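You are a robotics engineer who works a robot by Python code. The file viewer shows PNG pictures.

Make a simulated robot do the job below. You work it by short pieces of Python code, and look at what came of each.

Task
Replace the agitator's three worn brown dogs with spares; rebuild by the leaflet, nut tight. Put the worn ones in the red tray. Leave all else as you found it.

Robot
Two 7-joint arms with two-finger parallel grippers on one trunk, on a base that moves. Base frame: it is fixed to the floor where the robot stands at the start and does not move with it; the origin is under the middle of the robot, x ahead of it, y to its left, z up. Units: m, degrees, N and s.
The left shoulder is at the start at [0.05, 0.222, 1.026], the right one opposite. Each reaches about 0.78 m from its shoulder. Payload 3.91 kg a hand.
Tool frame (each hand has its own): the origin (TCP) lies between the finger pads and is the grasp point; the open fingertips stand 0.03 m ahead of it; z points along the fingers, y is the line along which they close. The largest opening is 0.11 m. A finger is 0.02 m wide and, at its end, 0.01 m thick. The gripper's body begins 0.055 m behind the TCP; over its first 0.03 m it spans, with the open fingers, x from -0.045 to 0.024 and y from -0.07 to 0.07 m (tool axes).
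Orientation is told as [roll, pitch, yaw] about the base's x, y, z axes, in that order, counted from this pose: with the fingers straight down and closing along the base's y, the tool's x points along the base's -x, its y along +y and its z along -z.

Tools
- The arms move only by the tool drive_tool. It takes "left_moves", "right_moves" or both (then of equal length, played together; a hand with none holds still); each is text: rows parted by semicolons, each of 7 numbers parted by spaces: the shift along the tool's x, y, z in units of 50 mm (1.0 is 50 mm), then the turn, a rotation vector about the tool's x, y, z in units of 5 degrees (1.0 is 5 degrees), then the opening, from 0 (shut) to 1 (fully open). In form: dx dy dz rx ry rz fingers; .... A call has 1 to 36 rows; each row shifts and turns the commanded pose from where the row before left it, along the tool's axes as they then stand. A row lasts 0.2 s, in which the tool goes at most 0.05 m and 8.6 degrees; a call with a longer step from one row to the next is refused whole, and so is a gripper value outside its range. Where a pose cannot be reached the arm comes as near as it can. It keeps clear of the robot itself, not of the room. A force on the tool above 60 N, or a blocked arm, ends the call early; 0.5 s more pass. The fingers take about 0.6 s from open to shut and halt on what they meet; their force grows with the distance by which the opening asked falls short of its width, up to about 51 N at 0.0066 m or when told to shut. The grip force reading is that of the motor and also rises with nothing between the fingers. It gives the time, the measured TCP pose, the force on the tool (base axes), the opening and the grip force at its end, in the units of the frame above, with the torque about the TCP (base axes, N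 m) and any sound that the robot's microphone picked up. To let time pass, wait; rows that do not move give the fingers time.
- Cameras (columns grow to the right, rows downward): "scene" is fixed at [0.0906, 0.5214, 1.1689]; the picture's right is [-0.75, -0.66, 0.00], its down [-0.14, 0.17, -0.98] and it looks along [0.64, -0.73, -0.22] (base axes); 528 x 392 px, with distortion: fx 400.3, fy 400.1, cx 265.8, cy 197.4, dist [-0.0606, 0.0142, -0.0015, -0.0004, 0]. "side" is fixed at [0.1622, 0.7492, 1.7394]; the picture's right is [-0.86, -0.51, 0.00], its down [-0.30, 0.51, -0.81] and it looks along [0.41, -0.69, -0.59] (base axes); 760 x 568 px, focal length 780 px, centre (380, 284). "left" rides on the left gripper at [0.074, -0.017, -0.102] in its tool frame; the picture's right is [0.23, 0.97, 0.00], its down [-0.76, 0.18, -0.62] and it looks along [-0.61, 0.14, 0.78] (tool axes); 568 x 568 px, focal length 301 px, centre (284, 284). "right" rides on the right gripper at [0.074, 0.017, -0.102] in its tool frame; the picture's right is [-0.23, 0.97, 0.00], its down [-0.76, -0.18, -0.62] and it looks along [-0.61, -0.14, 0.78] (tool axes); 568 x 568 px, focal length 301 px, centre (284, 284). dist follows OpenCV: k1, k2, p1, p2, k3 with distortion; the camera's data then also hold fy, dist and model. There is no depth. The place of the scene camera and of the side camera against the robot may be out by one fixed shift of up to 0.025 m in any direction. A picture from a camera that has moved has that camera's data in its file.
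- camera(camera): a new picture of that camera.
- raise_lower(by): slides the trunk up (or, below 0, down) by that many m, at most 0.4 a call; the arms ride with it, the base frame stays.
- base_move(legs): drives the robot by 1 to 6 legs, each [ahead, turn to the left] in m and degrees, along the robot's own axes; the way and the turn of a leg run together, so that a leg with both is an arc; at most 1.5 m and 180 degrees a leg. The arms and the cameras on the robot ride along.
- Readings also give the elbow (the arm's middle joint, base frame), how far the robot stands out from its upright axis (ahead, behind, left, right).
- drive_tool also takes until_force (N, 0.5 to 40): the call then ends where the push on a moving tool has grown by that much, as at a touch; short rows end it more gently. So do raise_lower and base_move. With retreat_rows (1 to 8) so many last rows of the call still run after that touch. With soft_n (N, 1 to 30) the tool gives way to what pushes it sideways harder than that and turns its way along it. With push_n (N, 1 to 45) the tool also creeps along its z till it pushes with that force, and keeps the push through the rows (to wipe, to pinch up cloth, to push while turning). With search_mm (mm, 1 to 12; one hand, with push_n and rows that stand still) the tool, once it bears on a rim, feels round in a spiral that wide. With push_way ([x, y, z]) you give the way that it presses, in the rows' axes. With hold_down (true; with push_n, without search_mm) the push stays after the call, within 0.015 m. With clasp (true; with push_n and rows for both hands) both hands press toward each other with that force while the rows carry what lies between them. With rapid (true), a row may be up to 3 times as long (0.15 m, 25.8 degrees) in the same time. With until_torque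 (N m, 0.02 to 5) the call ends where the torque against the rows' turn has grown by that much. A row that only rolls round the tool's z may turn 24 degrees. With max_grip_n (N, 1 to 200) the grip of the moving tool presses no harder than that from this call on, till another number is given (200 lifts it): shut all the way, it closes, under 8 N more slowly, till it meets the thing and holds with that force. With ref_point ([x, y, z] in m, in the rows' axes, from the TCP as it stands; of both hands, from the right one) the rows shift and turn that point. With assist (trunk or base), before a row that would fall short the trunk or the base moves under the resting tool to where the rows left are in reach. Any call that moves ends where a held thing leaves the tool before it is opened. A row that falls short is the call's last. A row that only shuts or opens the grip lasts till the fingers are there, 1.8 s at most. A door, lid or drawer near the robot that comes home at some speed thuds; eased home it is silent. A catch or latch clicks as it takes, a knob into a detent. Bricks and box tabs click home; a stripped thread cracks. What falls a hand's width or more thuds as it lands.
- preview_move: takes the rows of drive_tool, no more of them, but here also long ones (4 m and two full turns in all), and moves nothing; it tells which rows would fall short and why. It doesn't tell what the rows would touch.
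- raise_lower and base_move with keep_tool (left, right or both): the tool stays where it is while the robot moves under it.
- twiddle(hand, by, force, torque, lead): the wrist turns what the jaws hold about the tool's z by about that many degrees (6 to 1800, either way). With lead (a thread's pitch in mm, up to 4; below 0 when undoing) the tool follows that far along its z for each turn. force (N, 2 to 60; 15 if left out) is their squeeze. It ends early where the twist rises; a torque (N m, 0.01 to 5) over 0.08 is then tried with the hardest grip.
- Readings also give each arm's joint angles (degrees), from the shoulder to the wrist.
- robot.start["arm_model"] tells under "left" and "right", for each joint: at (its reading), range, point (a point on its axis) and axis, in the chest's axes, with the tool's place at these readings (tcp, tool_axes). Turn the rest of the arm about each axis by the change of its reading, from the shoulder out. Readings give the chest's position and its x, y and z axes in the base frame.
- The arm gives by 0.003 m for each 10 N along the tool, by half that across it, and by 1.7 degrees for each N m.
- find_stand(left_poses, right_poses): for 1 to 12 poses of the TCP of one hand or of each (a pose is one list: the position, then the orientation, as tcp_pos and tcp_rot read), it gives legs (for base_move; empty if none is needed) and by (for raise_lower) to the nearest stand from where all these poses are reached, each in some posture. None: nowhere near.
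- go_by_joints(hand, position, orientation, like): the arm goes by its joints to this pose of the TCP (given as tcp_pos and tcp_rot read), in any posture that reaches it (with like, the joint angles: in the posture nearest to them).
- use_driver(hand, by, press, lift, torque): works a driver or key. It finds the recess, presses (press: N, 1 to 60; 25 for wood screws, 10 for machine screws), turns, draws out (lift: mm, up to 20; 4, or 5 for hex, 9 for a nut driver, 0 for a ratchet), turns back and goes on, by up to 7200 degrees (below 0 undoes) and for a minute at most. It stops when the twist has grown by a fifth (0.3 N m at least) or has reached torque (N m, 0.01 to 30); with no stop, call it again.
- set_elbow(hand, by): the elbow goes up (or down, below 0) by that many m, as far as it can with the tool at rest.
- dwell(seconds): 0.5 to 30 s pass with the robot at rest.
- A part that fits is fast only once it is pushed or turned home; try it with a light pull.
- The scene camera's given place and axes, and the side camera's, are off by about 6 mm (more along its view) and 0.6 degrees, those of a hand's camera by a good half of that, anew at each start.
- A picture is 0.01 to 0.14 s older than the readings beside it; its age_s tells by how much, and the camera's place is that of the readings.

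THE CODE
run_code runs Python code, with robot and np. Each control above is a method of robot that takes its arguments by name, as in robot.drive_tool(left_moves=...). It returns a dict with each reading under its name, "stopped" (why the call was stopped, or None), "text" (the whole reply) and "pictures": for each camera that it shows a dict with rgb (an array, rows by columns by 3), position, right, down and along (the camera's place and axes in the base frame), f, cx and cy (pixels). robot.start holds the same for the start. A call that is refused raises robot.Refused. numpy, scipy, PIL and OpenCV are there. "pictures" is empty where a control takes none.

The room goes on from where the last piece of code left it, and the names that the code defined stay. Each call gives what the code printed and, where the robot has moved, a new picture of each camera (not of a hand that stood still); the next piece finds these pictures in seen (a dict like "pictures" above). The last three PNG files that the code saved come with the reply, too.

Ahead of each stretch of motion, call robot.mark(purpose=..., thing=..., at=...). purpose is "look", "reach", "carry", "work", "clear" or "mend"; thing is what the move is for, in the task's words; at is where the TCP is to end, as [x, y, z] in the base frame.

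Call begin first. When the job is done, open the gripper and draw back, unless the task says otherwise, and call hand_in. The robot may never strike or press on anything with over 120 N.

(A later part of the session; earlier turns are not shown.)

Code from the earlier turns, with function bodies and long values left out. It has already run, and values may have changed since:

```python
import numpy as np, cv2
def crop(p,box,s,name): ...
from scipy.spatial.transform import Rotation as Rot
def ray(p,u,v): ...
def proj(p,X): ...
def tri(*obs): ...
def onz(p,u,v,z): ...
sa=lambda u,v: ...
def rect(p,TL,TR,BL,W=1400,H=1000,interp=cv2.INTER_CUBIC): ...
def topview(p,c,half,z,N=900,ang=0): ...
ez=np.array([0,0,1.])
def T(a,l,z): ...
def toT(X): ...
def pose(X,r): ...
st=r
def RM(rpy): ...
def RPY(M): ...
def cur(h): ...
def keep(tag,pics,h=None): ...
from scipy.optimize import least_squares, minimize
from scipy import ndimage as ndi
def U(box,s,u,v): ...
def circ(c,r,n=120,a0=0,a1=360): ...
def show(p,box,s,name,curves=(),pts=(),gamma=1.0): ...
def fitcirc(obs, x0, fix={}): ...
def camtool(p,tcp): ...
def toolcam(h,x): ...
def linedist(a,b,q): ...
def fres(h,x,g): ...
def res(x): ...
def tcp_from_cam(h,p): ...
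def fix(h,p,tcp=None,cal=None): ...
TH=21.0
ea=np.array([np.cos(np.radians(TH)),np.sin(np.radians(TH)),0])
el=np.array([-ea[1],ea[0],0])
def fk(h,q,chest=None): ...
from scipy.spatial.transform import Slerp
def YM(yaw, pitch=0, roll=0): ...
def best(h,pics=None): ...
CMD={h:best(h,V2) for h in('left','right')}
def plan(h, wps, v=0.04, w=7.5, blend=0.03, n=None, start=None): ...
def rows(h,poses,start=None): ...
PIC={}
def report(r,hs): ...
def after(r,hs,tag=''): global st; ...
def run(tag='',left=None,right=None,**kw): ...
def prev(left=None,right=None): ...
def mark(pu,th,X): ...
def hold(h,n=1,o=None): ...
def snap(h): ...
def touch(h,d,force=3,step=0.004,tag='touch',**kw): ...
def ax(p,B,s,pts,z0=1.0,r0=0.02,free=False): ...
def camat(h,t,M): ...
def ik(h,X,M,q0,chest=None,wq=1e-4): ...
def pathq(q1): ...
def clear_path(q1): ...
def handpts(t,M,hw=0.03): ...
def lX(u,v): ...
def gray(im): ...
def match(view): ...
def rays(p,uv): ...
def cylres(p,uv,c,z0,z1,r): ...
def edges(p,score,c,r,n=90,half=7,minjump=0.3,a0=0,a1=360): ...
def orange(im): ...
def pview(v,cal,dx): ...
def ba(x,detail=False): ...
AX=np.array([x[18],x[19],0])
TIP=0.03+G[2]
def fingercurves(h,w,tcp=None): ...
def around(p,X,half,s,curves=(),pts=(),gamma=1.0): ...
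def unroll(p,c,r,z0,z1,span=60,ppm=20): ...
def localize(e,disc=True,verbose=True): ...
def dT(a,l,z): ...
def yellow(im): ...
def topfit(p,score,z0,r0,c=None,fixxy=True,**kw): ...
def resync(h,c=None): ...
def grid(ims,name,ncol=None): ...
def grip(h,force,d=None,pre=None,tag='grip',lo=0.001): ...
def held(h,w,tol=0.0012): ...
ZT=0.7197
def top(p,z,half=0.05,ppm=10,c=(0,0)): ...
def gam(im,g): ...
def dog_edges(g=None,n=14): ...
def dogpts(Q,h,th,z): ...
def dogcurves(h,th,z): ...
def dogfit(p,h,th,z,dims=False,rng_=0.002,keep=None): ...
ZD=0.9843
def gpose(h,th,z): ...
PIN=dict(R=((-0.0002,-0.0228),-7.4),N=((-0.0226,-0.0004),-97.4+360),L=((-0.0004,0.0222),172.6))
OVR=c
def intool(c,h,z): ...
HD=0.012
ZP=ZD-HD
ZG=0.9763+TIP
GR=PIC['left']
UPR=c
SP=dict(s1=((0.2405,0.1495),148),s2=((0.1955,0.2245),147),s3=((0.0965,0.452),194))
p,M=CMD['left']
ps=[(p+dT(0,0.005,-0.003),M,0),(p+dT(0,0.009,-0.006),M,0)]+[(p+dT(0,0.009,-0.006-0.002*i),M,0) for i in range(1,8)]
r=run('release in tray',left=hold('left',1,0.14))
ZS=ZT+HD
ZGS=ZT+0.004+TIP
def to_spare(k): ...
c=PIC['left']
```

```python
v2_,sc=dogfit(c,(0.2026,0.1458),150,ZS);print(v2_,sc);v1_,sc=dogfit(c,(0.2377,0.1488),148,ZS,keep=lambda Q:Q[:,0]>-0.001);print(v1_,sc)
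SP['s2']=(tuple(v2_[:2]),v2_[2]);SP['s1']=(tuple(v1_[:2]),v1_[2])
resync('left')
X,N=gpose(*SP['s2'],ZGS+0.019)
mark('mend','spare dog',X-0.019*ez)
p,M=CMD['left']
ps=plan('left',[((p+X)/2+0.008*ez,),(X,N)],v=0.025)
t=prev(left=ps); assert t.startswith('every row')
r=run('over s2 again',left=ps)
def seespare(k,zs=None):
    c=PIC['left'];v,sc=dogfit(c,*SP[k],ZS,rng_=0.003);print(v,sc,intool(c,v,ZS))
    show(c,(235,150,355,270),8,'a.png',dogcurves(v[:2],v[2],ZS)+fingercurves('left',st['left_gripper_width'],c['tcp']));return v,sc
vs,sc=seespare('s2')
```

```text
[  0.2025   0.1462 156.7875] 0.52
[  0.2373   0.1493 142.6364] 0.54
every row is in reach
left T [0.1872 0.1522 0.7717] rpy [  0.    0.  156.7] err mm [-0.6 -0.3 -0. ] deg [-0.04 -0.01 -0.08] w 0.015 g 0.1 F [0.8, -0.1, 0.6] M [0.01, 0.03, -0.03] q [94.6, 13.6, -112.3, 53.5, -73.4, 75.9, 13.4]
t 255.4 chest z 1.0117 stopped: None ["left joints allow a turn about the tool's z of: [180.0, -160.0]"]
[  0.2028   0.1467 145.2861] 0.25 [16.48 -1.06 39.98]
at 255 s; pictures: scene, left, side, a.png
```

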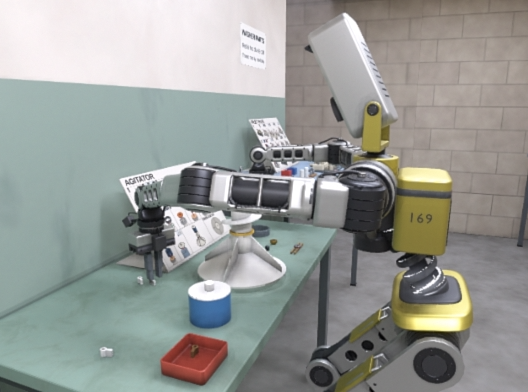

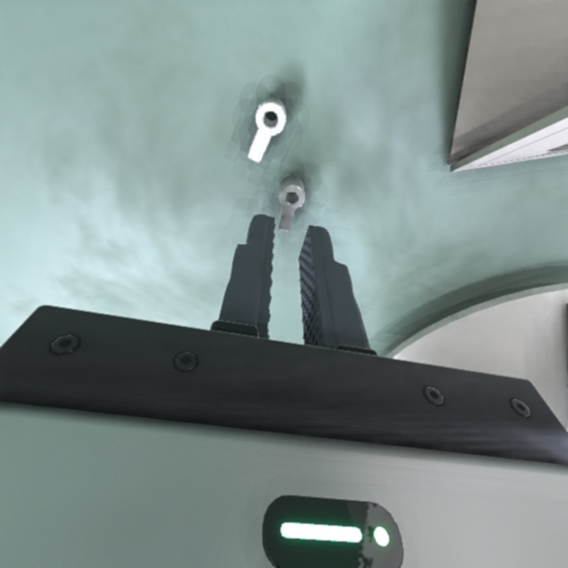

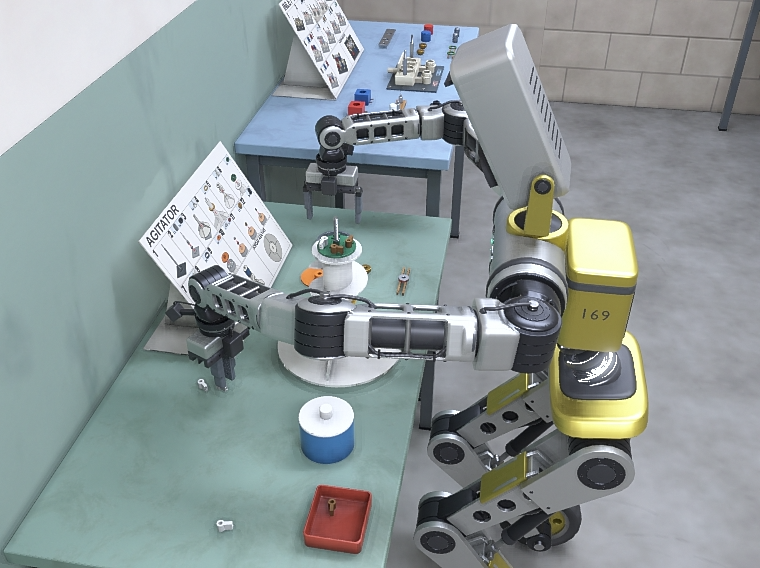

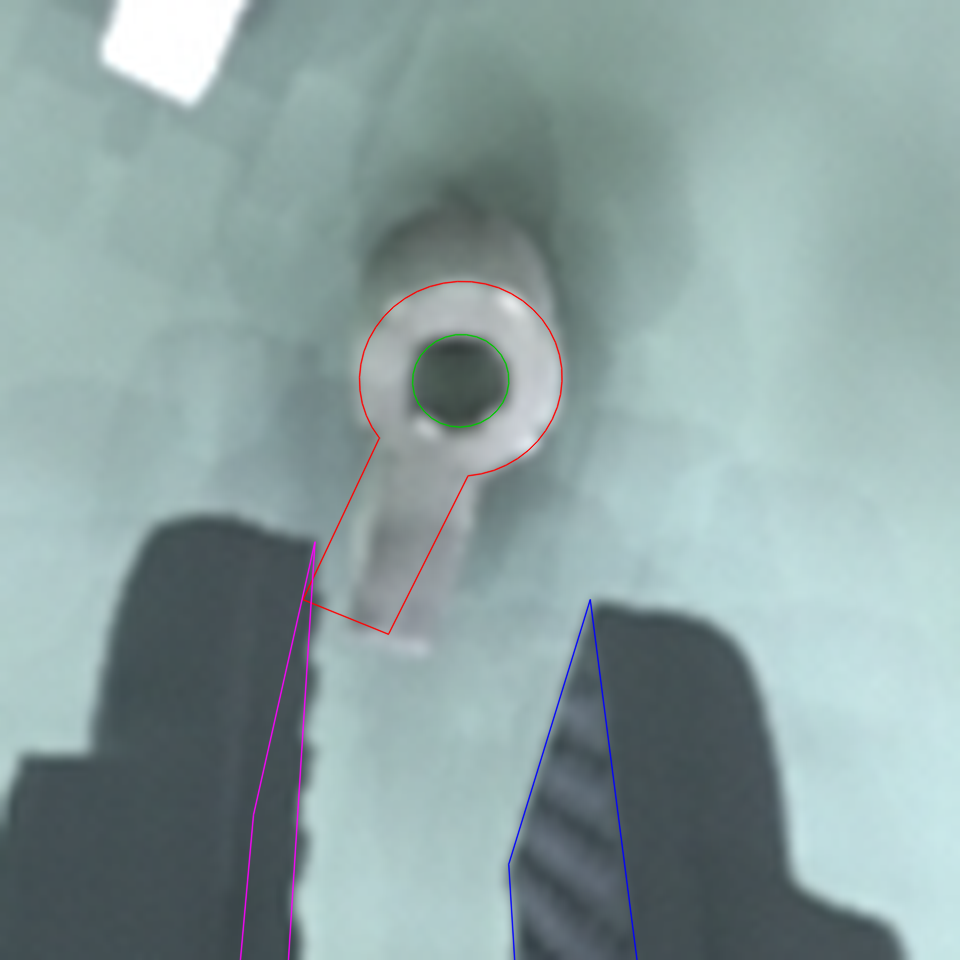

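```python
def take_spare(v,th,tag):
    resync('left');X,N=gpose(v[:2],th,ZGS)
    mark('reach','spare dog',X)
    ps=plan('left',[(X+0.008*ez,N),(X,)],v=0.008)
    r=run('at '+tag,left=ps,until_force=5);assert not r['stopped']
    c0=PIC['left'];va,sc=dogfit(c0,v[:2],th,ZS,keep=lambda Q:Q[:,0]<0.005);e=intool(c0,va,ZS);print('before grip',e,sc)
    assert abs(e[0]-16)<1.5 and abs(e[1])<1.5
    grip('left',30,None,None,'grip '+tag)
    c1=PIC['left'];vb,sc=dogfit(c1,va[:2],th,ZS,keep=lambda Q:Q[:,0]<0.005);print('gripped',intool(c1,vb,ZS),sc)
    grid([show(c0,(245,170,345,270),8,None,dogcurves(va[:2],th,ZS)),show(c1,(245,170,345,270),8,None,dogcurves(vb[:2],th,ZS))],'a.png')
    return intool(c1,vb,ZS)*1e-3
HOLE=take_spare(vs,157,'s2')
```

```text
left T [0.1882 0.1523 0.7538] rpy [ -0.    0.1 157.1] err mm [ 0.2 -0.6  1.1] deg [ 0.04 -0.08  0.15] w 0.015 g 0.1 F [0.3, -0.6, -0.2] M [-0.03, 0.0, 0.0] q [92.6, 13.1, -112.7, 52.3, -74.1, 74.2, 13.4]
t 256.7 chest z 1.0117 stopped: None ["left joints allow a turn about the tool's z of: [180.0, -160.0]"]
before grip [15.87  0.44 22.14] 0.5
left T [0.1881 0.1523 0.7536] rpy [ -0.1   0.1 157.1] err mm [ 0.1 -0.7  0.9] deg [ 0.1  -0.08  0.15] w 0.0048 g 31.2 F [0.1, -0.5, 0.9] M [0.02, 0.0, 0.0] q [92.6, 13.1, -112.7, 52.2, -74.1, 74.2, 13.4]
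t 257.9 chest z 1.0117 stopped: None ["left joints allow a turn about the tool's z of: [180.0, -160.0]"]
gripped [15.76  0.73 21.93] 0.45
at 258 s; pictures: scene, left, side, a.png
```

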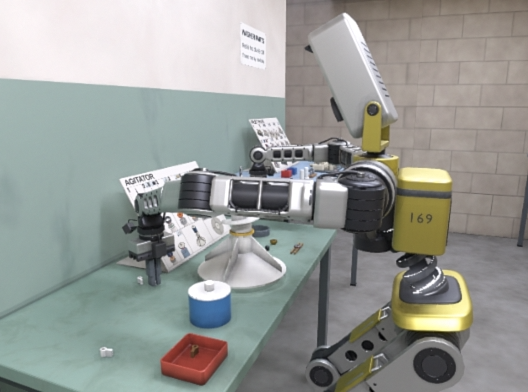

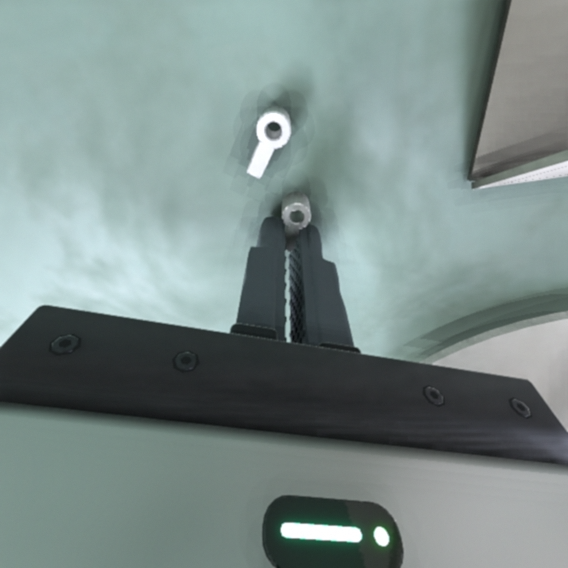

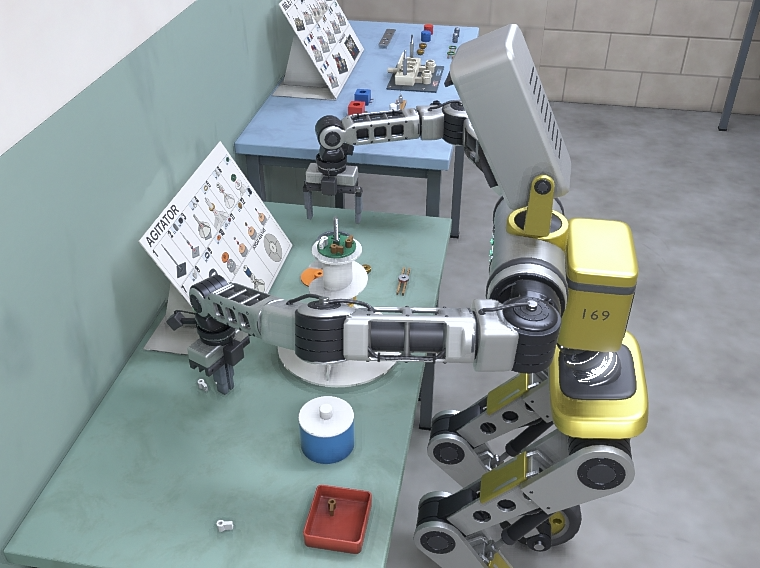

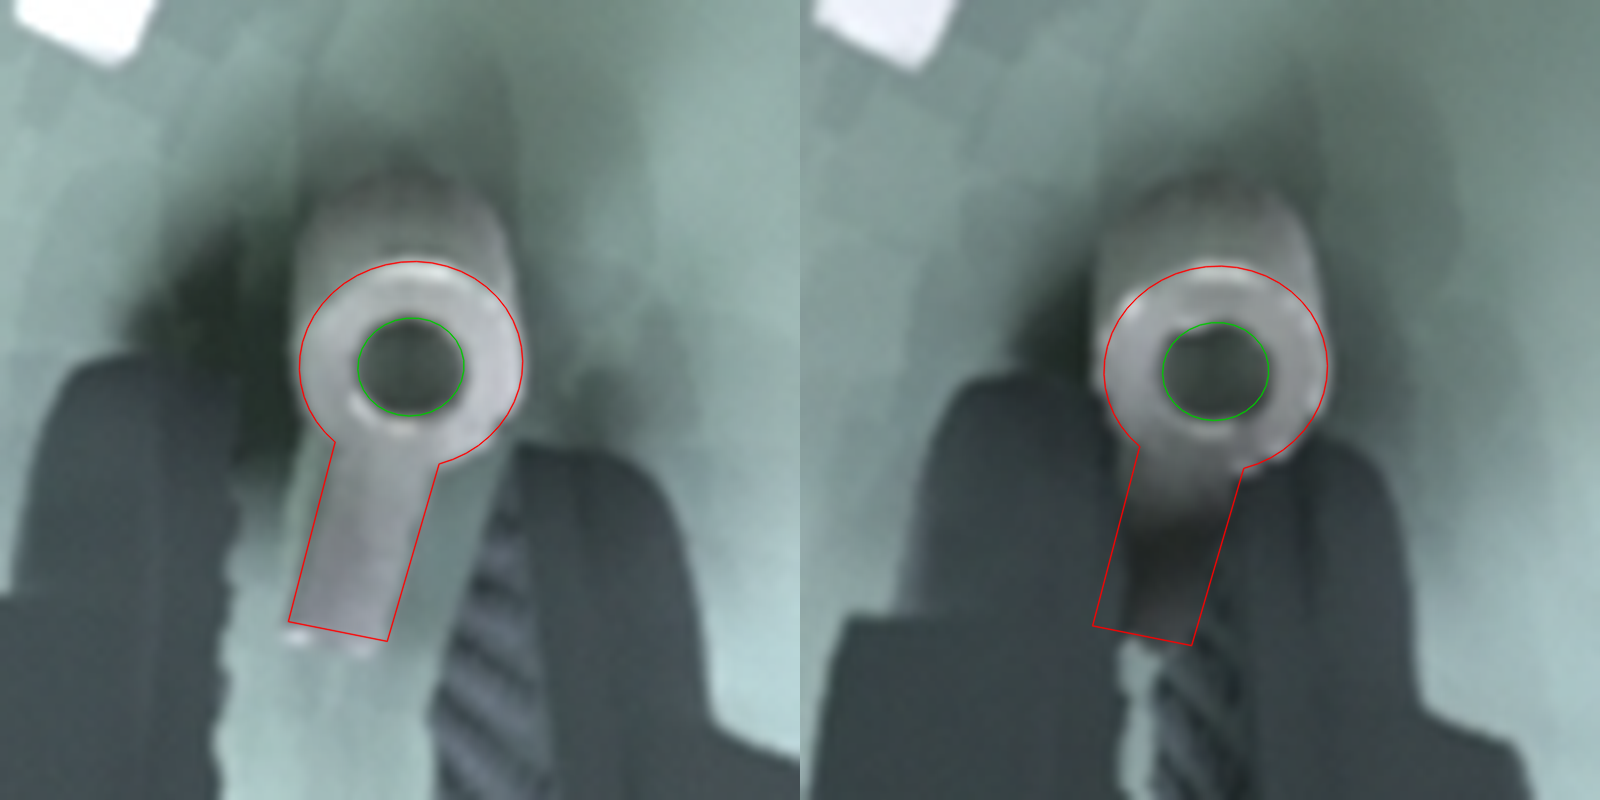

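```python
def green(im): im=im.astype(float);return 1.0-(im[...,0]/ (im[...,1]+8))*1.0
def plate_edges(c):
    im=c['rgb'].astype(float);sc=-im[...,0]/120.
    e=edges(c,sc,T(0,0,0.970),0.0365,n=140,half=5,minjump=0.55)
    g=(im[...,1]-im[...,0]);ctr=proj(c,T(0,0,0.970));u=(e-ctr)/np.linalg.norm(e-ctr,axis=1)[:,None];q=e-3*u
    ok=ndi.map_coordinates(g,[q[:,1],q[:,0]],order=1)>25
    return e[ok]
def moved(c,d):
    c2=dict(c);c2['position']=c['position']+d;c2['tcp']=(c['tcp'][0]+d,c['tcp'][1]);return c2
refs=[OVR,GR,UPR];E_=[plate_edges(c) for c in refs];print([len(e) for e in E_])
def f(u): return np.concatenate([cylres(moved(c,u[4+3*i:7+3*i]),e,u[:2],ZP-u[3],ZP,u[2])/0.00012 for i,(c,e) in enumerate(zip(refs,E_))]+[u[4:]/0.0004,[(u[3]-0.005)/0.002]])
s_=least_squares(f,np.r_[AX[:2],0.0365,0.005,np.zeros(9)],x_scale=1e-3,loss='soft_l1');PL=s_.x[:4];print(toT([*PL[:2],0]),PL[2:],(s_.x[4:]*1e3).round(2),np.sqrt(np.mean(s_.fun**2)))
def locP(c,verbose=True):
    e=plate_edges(c);s=least_squares(lambda d:np.r_[cylres(moved(c,d),e,PL[:2],ZP-PL[3],ZP,PL[2])/0.00012,d/0.0006],np.zeros(3),x_scale=1e-3,loss='soft_l1')
    c2=moved(c,s.x)
    if verbose: print('plate pts',len(e),'shift mm',(s.x*1e3).round(2),'tcp',toT(c2['tcp'][0])*1e3,'rms',np.sqrt(np.mean(s.fun**2)).round(2))
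    return c2
OVR,GR,UPR=[locP(c) for c in refs]
for c in(OVR,GR,UPR): print([dogfit(c,*PIN[k],ZD,keep=lambda Q:Q[:,0]<0.005)[0][:2]*1e3 for k in(('R','N','L') if c is not UPR else('N','L'))])
def to_pin(k,via):
    p,M=CMD['left'];X,N=gpose(*PIN[k],1.025)
    mark('carry','spare dog',gpose(*PIN[k],ZG)[0])
    ps=plan('left',via+[(X+0.054*ez,N),(X,)],blend=0.012,w=8.3)
    t=prev(left=ps); assert t.startswith('every row'),len(ps)
    w=st['left_gripper_width'];r=run('spare over '+k,left=ps);held('left',w)
    return locP(PIC['left'])
pa=toT(CMD['left'][0])
cR=to_pin('R',[(T(pa[0],pa[1],0.80),),(T(0.16,0.145,0.99),YM(85)),(T(0.085,0.05,1.079),YM(25))])
grid([show(UPR,(245,150,375,280),6.5,None),show(cR,(245,150,375,280),6.5,None)],'a.png')
```

```text
[89, 78, 85]
[-0.0011 -0.0005  0.    ] [0.035  0.0039] [-0.35 -0.04 -0.1   0.27  0.03 -0.12  0.04  0.01  0.14] 0.5795224288650194
plate pts 89 shift mm [-0.35 -0.04 -0.1 ] tcp [  15.   -24.8 1021.2] rms 0.58
plate pts 78 shift mm [ 0.27  0.04 -0.12] tcp [  15.3  -24.4 1006.3] rms 0.59
plate pts 85 shift mm [0.04 0.01 0.14] tcp [  15.7  -24.8 1025.3] rms 0.57
[array([ -0.3503, -22.5075]), array([-22.6437,  -0.1559]), array([-0.4713, 22.0158])]
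[array([ -0.4428, -22.6003]), array([-22.6242,  -0.1029]), array([-0.3786, 22.145 ])]
[array([-22.7399,  -0.0921]), array([-0.6378, 22.1402])]
every row is in reach
left T [ 0.014  -0.0263  1.0233] rpy [ 0.2 -0.4 -7.2] err mm [-1.6 -1.4 -1.7] deg [ 0.34 -0.34  0.16] w 0.0048 g 31.8 F [-0.6, -0.4, 0.0] M [0.0, -0.01, 0.03] q [119.0, 1.5, -88.5, 72.8, -63.1, 100.2, -113.4]
t 263.1 chest z 1.0087 stopped: None ["left joints allow a turn about the tool's z of: [60.0, -320.0]"]
plate pts 83 shift mm [0.18 0.8  0.11] tcp [  14.5  -25.6 1023.4] rms 0.57
at 263 s; pictures: scene, left, side, a.png
```

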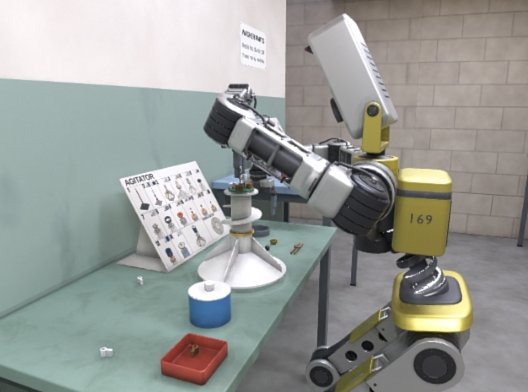

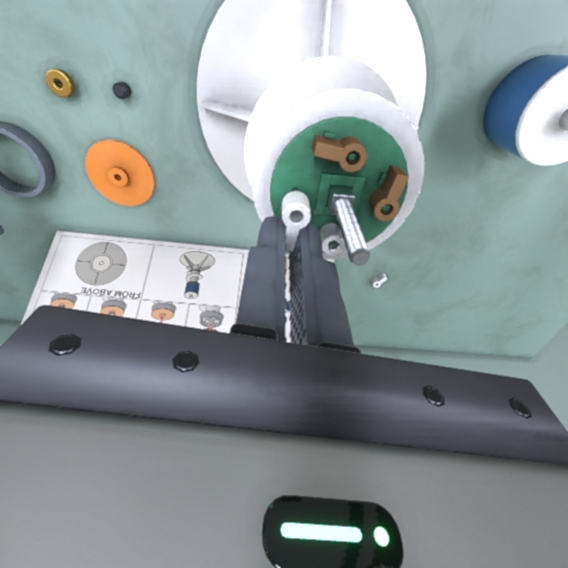

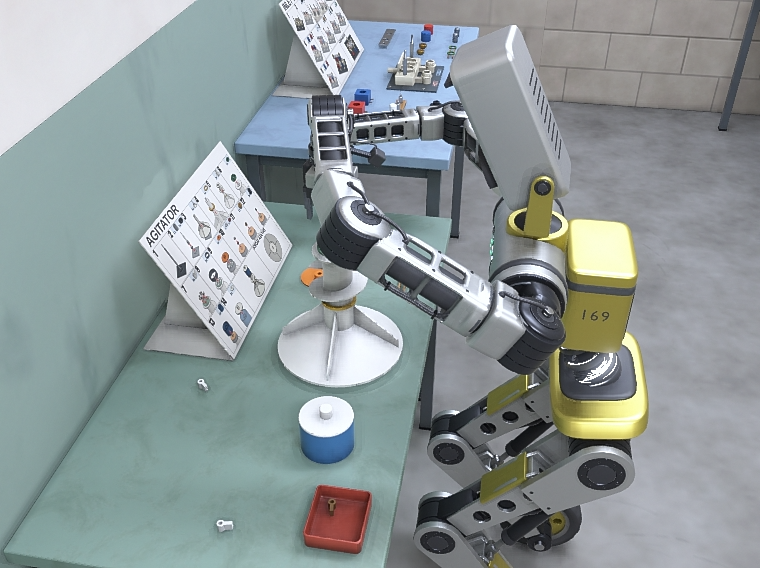

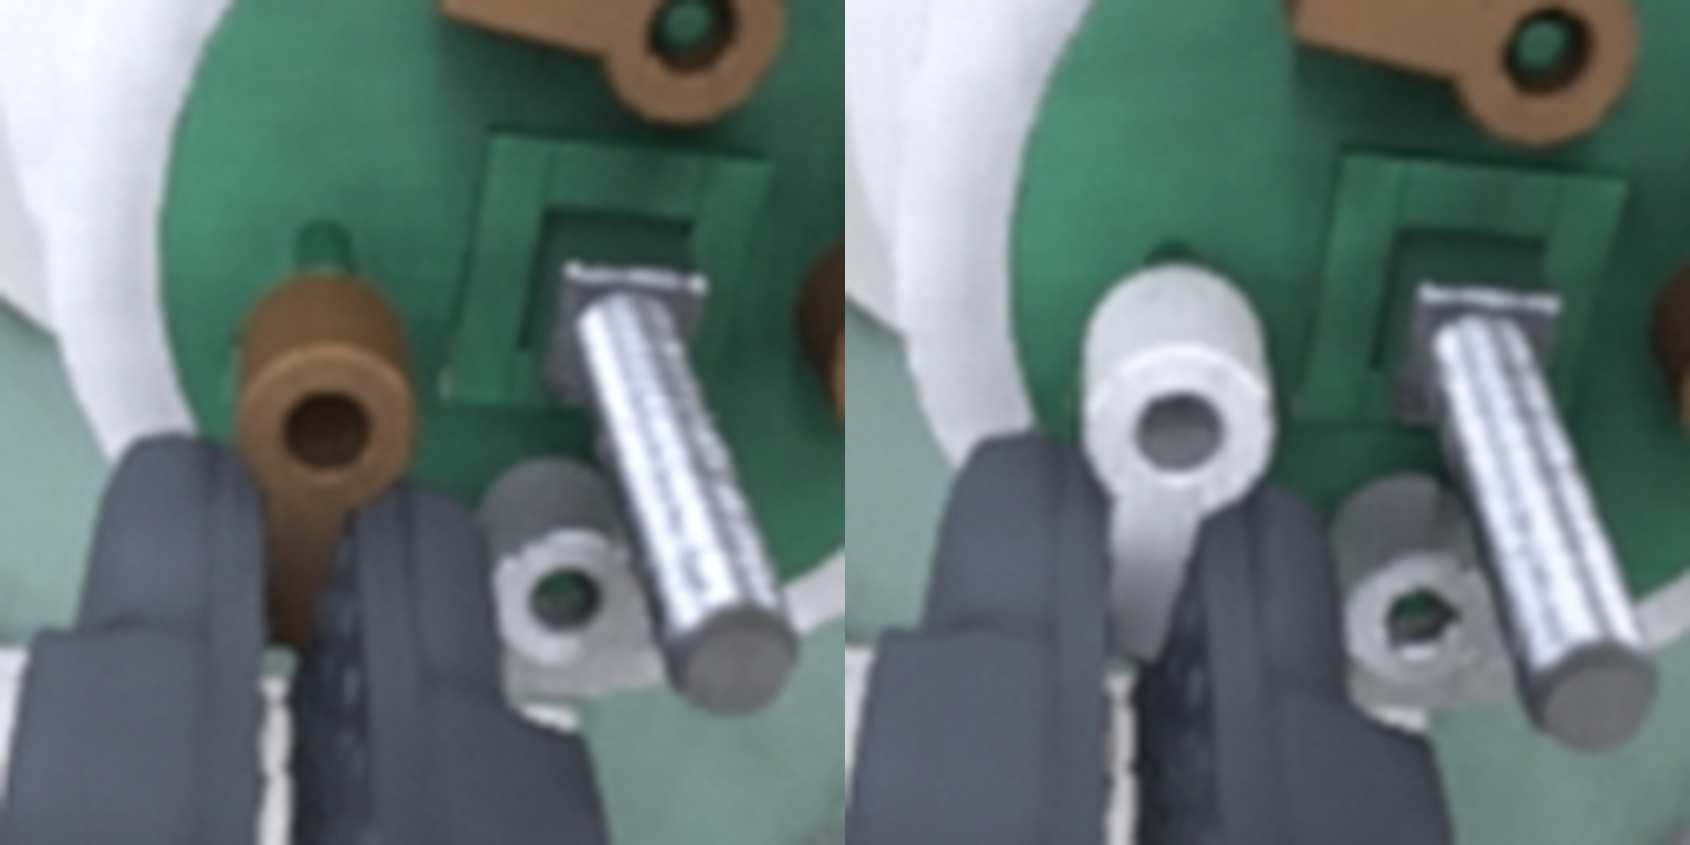

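```python
PIN['R']=((-0.00042,-0.02258),-7.3);PIN['N']=((-0.02265,-0.00012),262.7);PIN['L']=((-0.00045,0.0221),172.7)
def heldhole(c,hole):
    t,M=c['tcp'];X=t+M@hole;h=toT(X);yaw=RPY(Rot.from_euler('z',-TH,degrees=True).as_matrix()@M)[2]
    v,sc=dogfit(c,h[:2],yaw,h[2],rng_=0.001,keep=lambda Q:Q[:,0]<0.005);return intool(c,v,h[2])*1e-3,sc
def seat(k,c,hole):
    hole,sc=heldhole(c,hole);print('hole in tool',hole*1e3,sc)
    resync('left',c);N=YM(PIN[k][1]);X=T(*PIN[k][0],ZD)-N@hole
    p=CMD['left'][0];print('correction',((X-p)@np.array([ea,el,ez]).T*1e3).round(2))
    zs=[p[2]-0.002,p[2]-0.004]+list(np.arange(p[2]-0.006,X[2]-0.0035,-0.002))
    ps=[(np.array([X[0],X[1],z]),N,0.0) for z in zs]
    r=run('seat '+k,left=ps,until_force=4)
    c2=locP(PIC['left']);resync('left',c2);print('above seat by mm',round((c2['tcp'][0][2]-X[2])*1e3,2),heldhole(c2,hole))
    return c2,hole
c2,HOLE=seat('R',cR,HOLE)
grid([show(GR,(245,150,375,280),6.5,None),show(c2,(245,150,375,280),6.5,None)],'a.png')
```

```text
hole in tool [15.71  0.56 21.89] 0.48
correction [  0.62   0.46 -17.21]
left T [ 0.0159 -0.0248  1.003 ] rpy [-0.1  0.1 -7.3] err mm [ 0.8  0.3 -0.4] deg [-0.11  0.1   0.02] w 0.0048 g 32.3 F [-0.2, -0.6, 0.0] M [-0.03, 0.01, 0.03] q [117.9, 2.3, -90.5, 75.2, -63.0, 97.5, -112.9]
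t 265.5 chest z 1.0086 stopped: None ["left joints allow a turn about the tool's z of: [60.0, -320.0]"]
plate pts 75 shift mm [-0.31  0.21  1.07] tcp [  15.7  -24.5 1004.1] rms 0.56
above seat by mm -2.08 (array([0.0157, 0.0006, 0.0219]), np.float64(0.55))
at 266 s; pictures: scene, left, side, a.png
```

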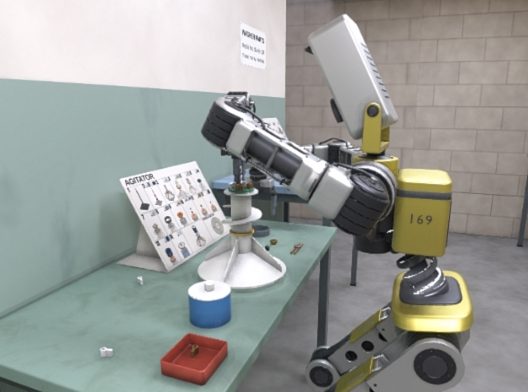

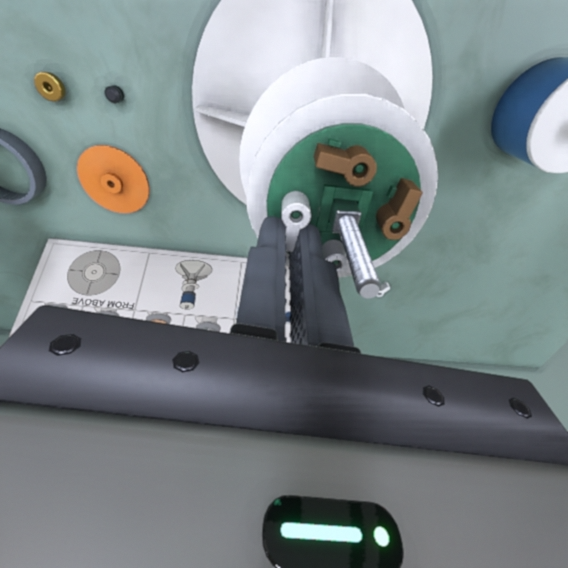

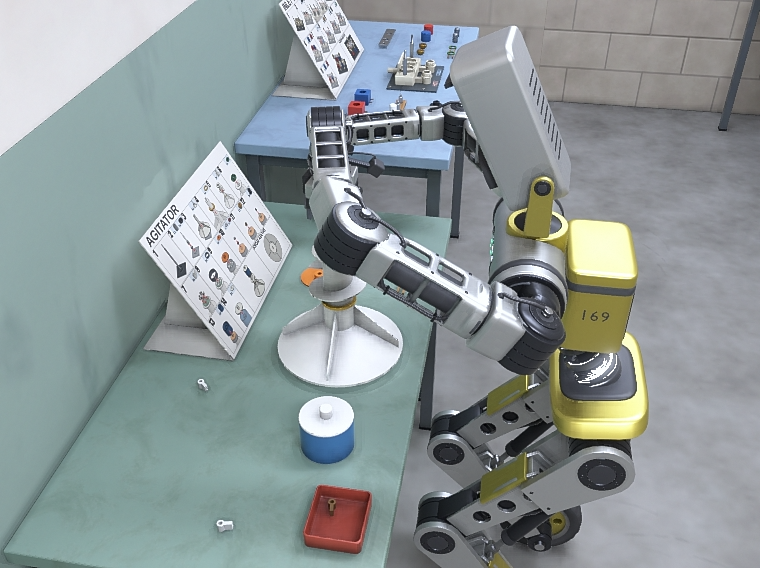

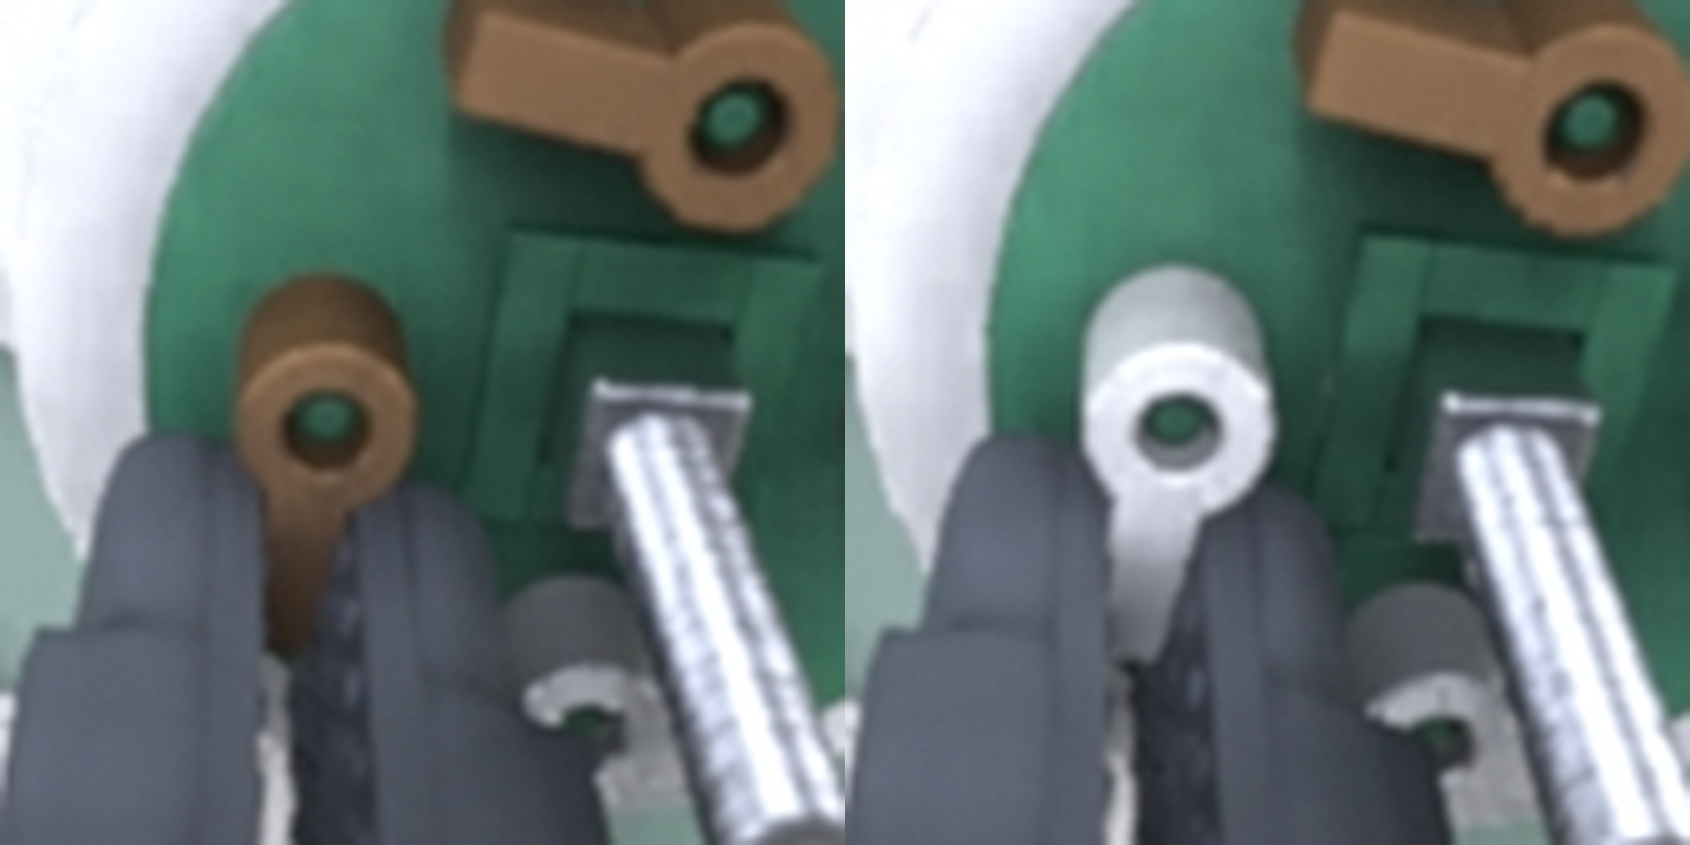

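```python
r=touch('left',(0,0,-0.004),3,0.001,tag='seat R home')
c3=locP(PIC['left']);resync('left',c3);print(heldhole(c3,HOLE))
mark('clear','spare dog',CMD['left'][0]+0.07*ez)
r=run('release R',left=hold('left',1,0.115))
c4=locP(PIC['left'])
print(dogfit(c4,*PIN['R'],ZD))
grid([show(c3,(245,150,375,280),6.5,None),show(c4,(245,150,375,280),6.5,None,dogcurves(*PIN['R'],ZD))],'a.png')
```

```text
left T [ 0.0159 -0.0249  1.0028] rpy [-0.1  0.1 -7.2] err mm [ 0.2 -0.4  2.7] deg [-0.01  0.01  0.05] w 0.0048 g 31.6 F [0.5, 0.0, -0.1] M [-0.02, -0.04, -0.02] q [117.8, 2.3, -90.5, 75.2, -63.0, 97.5, -112.9]
t 266.8 chest z 1.0086 stopped: stopped in row 4 (left hand): the force on the tool changed by as much as was asked; the commanded pose now lies on the row's line, as far along as the tool got ["left joints allow a turn about the tool's z of: [60.0, -320.0]", "stopped in row 4 (left hand): the force on the tool changed by as much as was asked; the commanded pose now lies on the row's line, as far along as the tool got"]
plate pts 76 shift mm [-0.3   0.27  1.13] tcp [  15.7  -24.5 1003.9] rms 0.53
(array([0.0158, 0.0006, 0.0219]), np.float64(0.55))
left T [ 0.0158 -0.0249  1.0027] rpy [-0.1  0.1 -7.3] err mm [ 0.1 -0.4 -1.2] deg [-0.04 -0.01 -0.06] w 0.0128 g 0.0 F [0.1, -0.9, 0.5] M [0.01, 0.02, 0.01] q [117.8, 2.3, -90.5, 75.2, -63.0, 97.5, -112.9]
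t 267.3 chest z 1.0086 stopped: None ["left joints allow a turn about the tool's z of: [60.0, -320.0]"]
plate pts 77 shift mm [-0.32  0.11  1.14] tcp [  15.5  -24.7 1003.9] rms 0.56
(array([-0.0011, -0.0223, -6.4435]), np.float64(0.59))
at 267 s; pictures: scene, left, side, a.png
```

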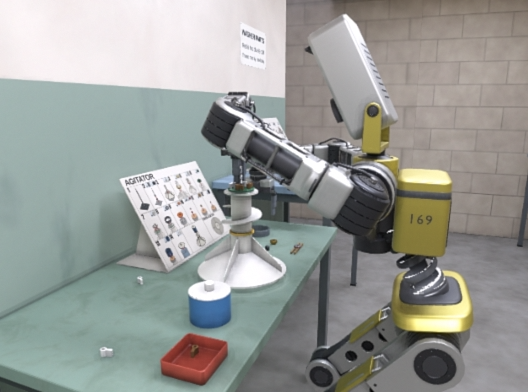

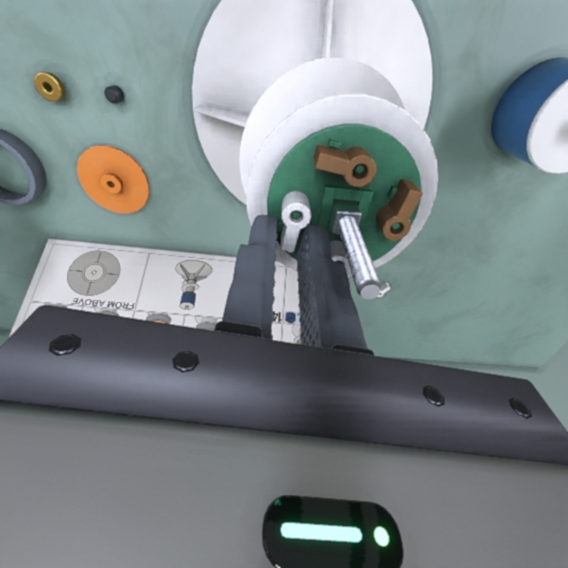

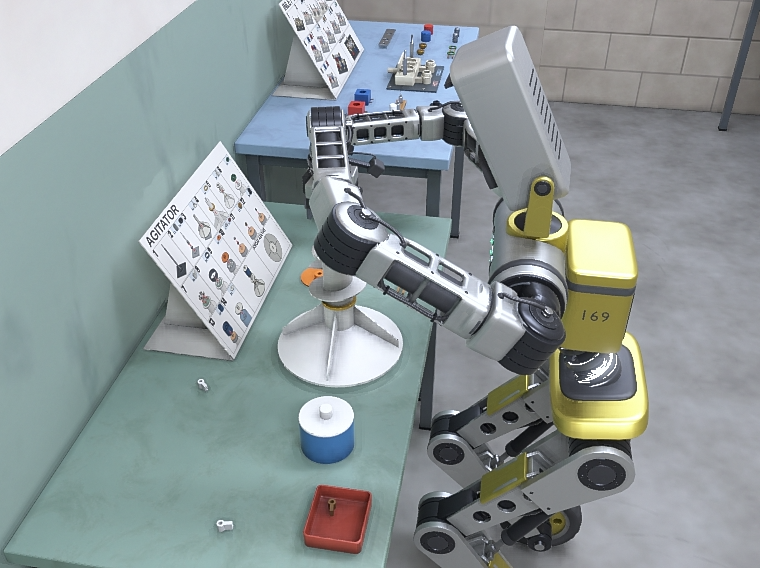

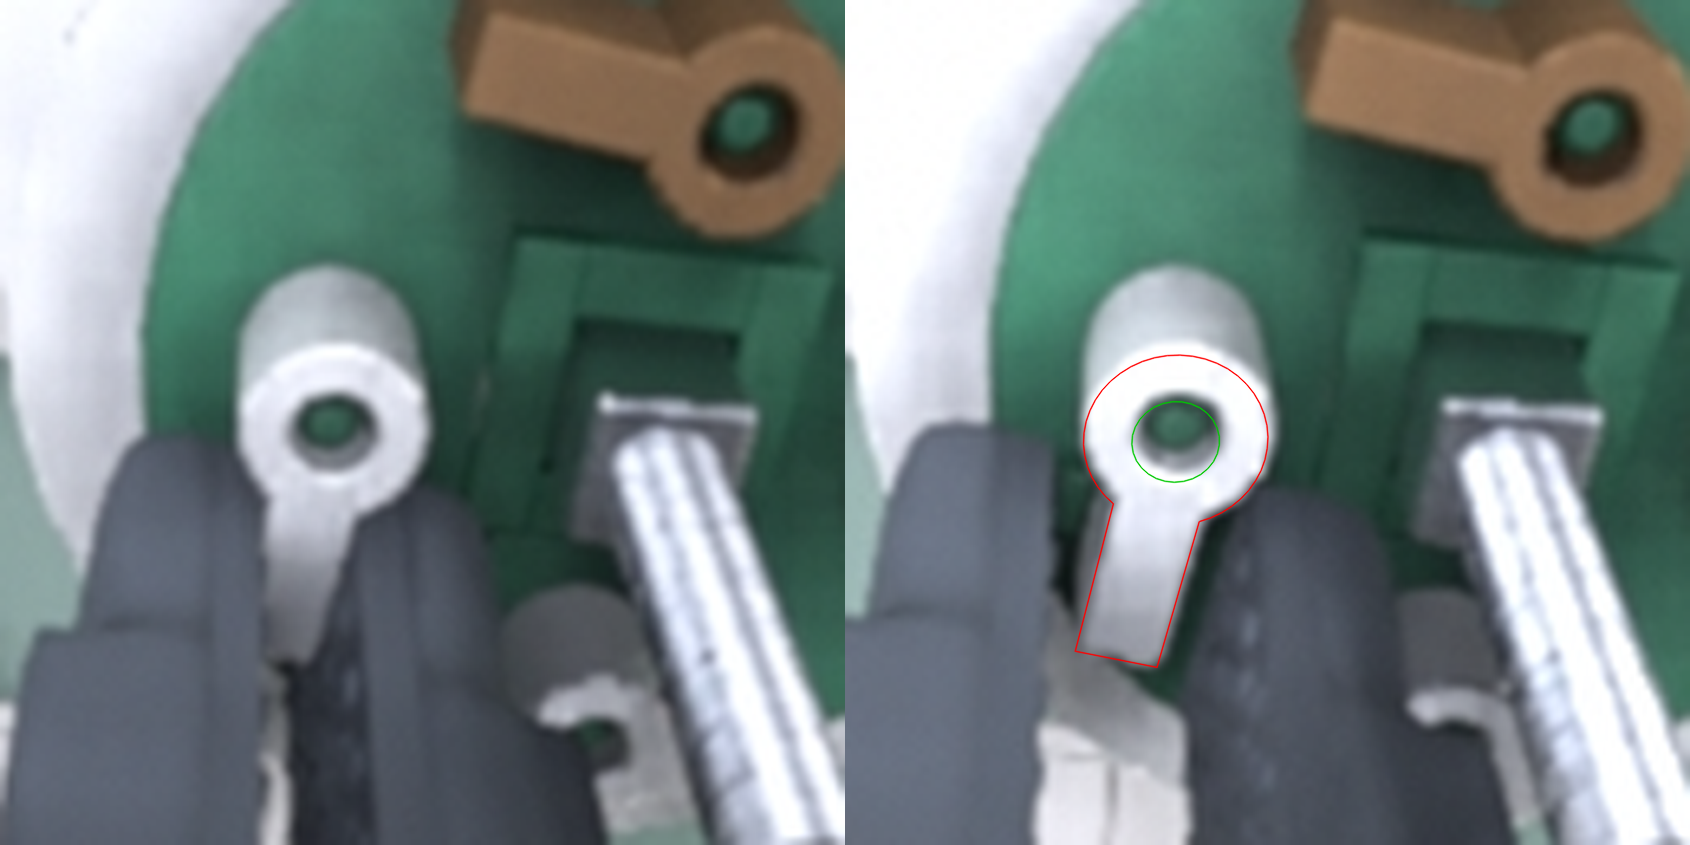

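```python
ZG=1.0052
def to_worn(k,yaw0):
    resync('left',c4);p,M=CMD['left'];X,N=gpose(*PIN[k],1.022);th=PIN[k][1]
    mark('reach','worn dog',gpose(*PIN[k],ZG)[0])
    top0=np.array([p[0],p[1],1.072]);top1=np.array([X[0],X[1],1.072]);mid=(top0+top1)/2+0.008*ez
    ps=plan('left',[(top0,),(mid,YM((yaw0+th)/2)),(top1,N,0.12),(X,)],blend=0.006,w=8.4)
    print(len(ps));t=prev(left=ps); assert t.startswith('every row')
    r=run('over dog '+k,left=ps)
    c=locP(PIC['left']);v,sc=dogfit(c,*PIN[k],ZD);print(v,sc,intool(c,v,ZD))
    show(c,(235,120,425,290),6,'a.png',dogcurves(v[:2],v[2],ZD)+fingercurves('left',st['left_gripper_width'],c['tcp']))
    return c,v
cL,vL=to_worn('L',-7.3)
for k,g in dict(R=PIN['R'],N=PIN['N'],W=((0.0221,-0.0003),82.7)).items(): print(k,dogfit(cL,*g,ZD))
```

```text
26
every row is in reach
left T [-0.0167  0.0243  1.0208] rpy [ -0.1  -0.  172.7] err mm [-0.4  0.2 -1.2] deg [0.07 0.04 0.  ] w 0.0128 g 0.0 F [0.2, 0.3, 0.0] M [-0.05, -0.02, 0.02] q [145.5, 6.5, -119.8, 88.8, -33.2, 79.4, 53.5]
t 272.9 chest z 1.0084 stopped: None ["left joints allow a turn about the tool's z of: [250.0, -140.0]"]
plate pts 81 shift mm [-0.59 -1.56 -0.09] tcp [ -17.8   23.1 1020.7] rms 0.91
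[ -0.0015   0.0211 196.9587] 0.28 [16.44 -0.05 36.37]
R (array([-0.0029, -0.0232, -7.2558]), np.float64(0.48))
N (array([ -0.0242,  -0.0011, 268.0585]), np.float64(0.09))
W (array([ 0.0204, -0.0005, 82.6329]), np.float64(0.61))
at 273 s; pictures: scene, left, side, a.png
```

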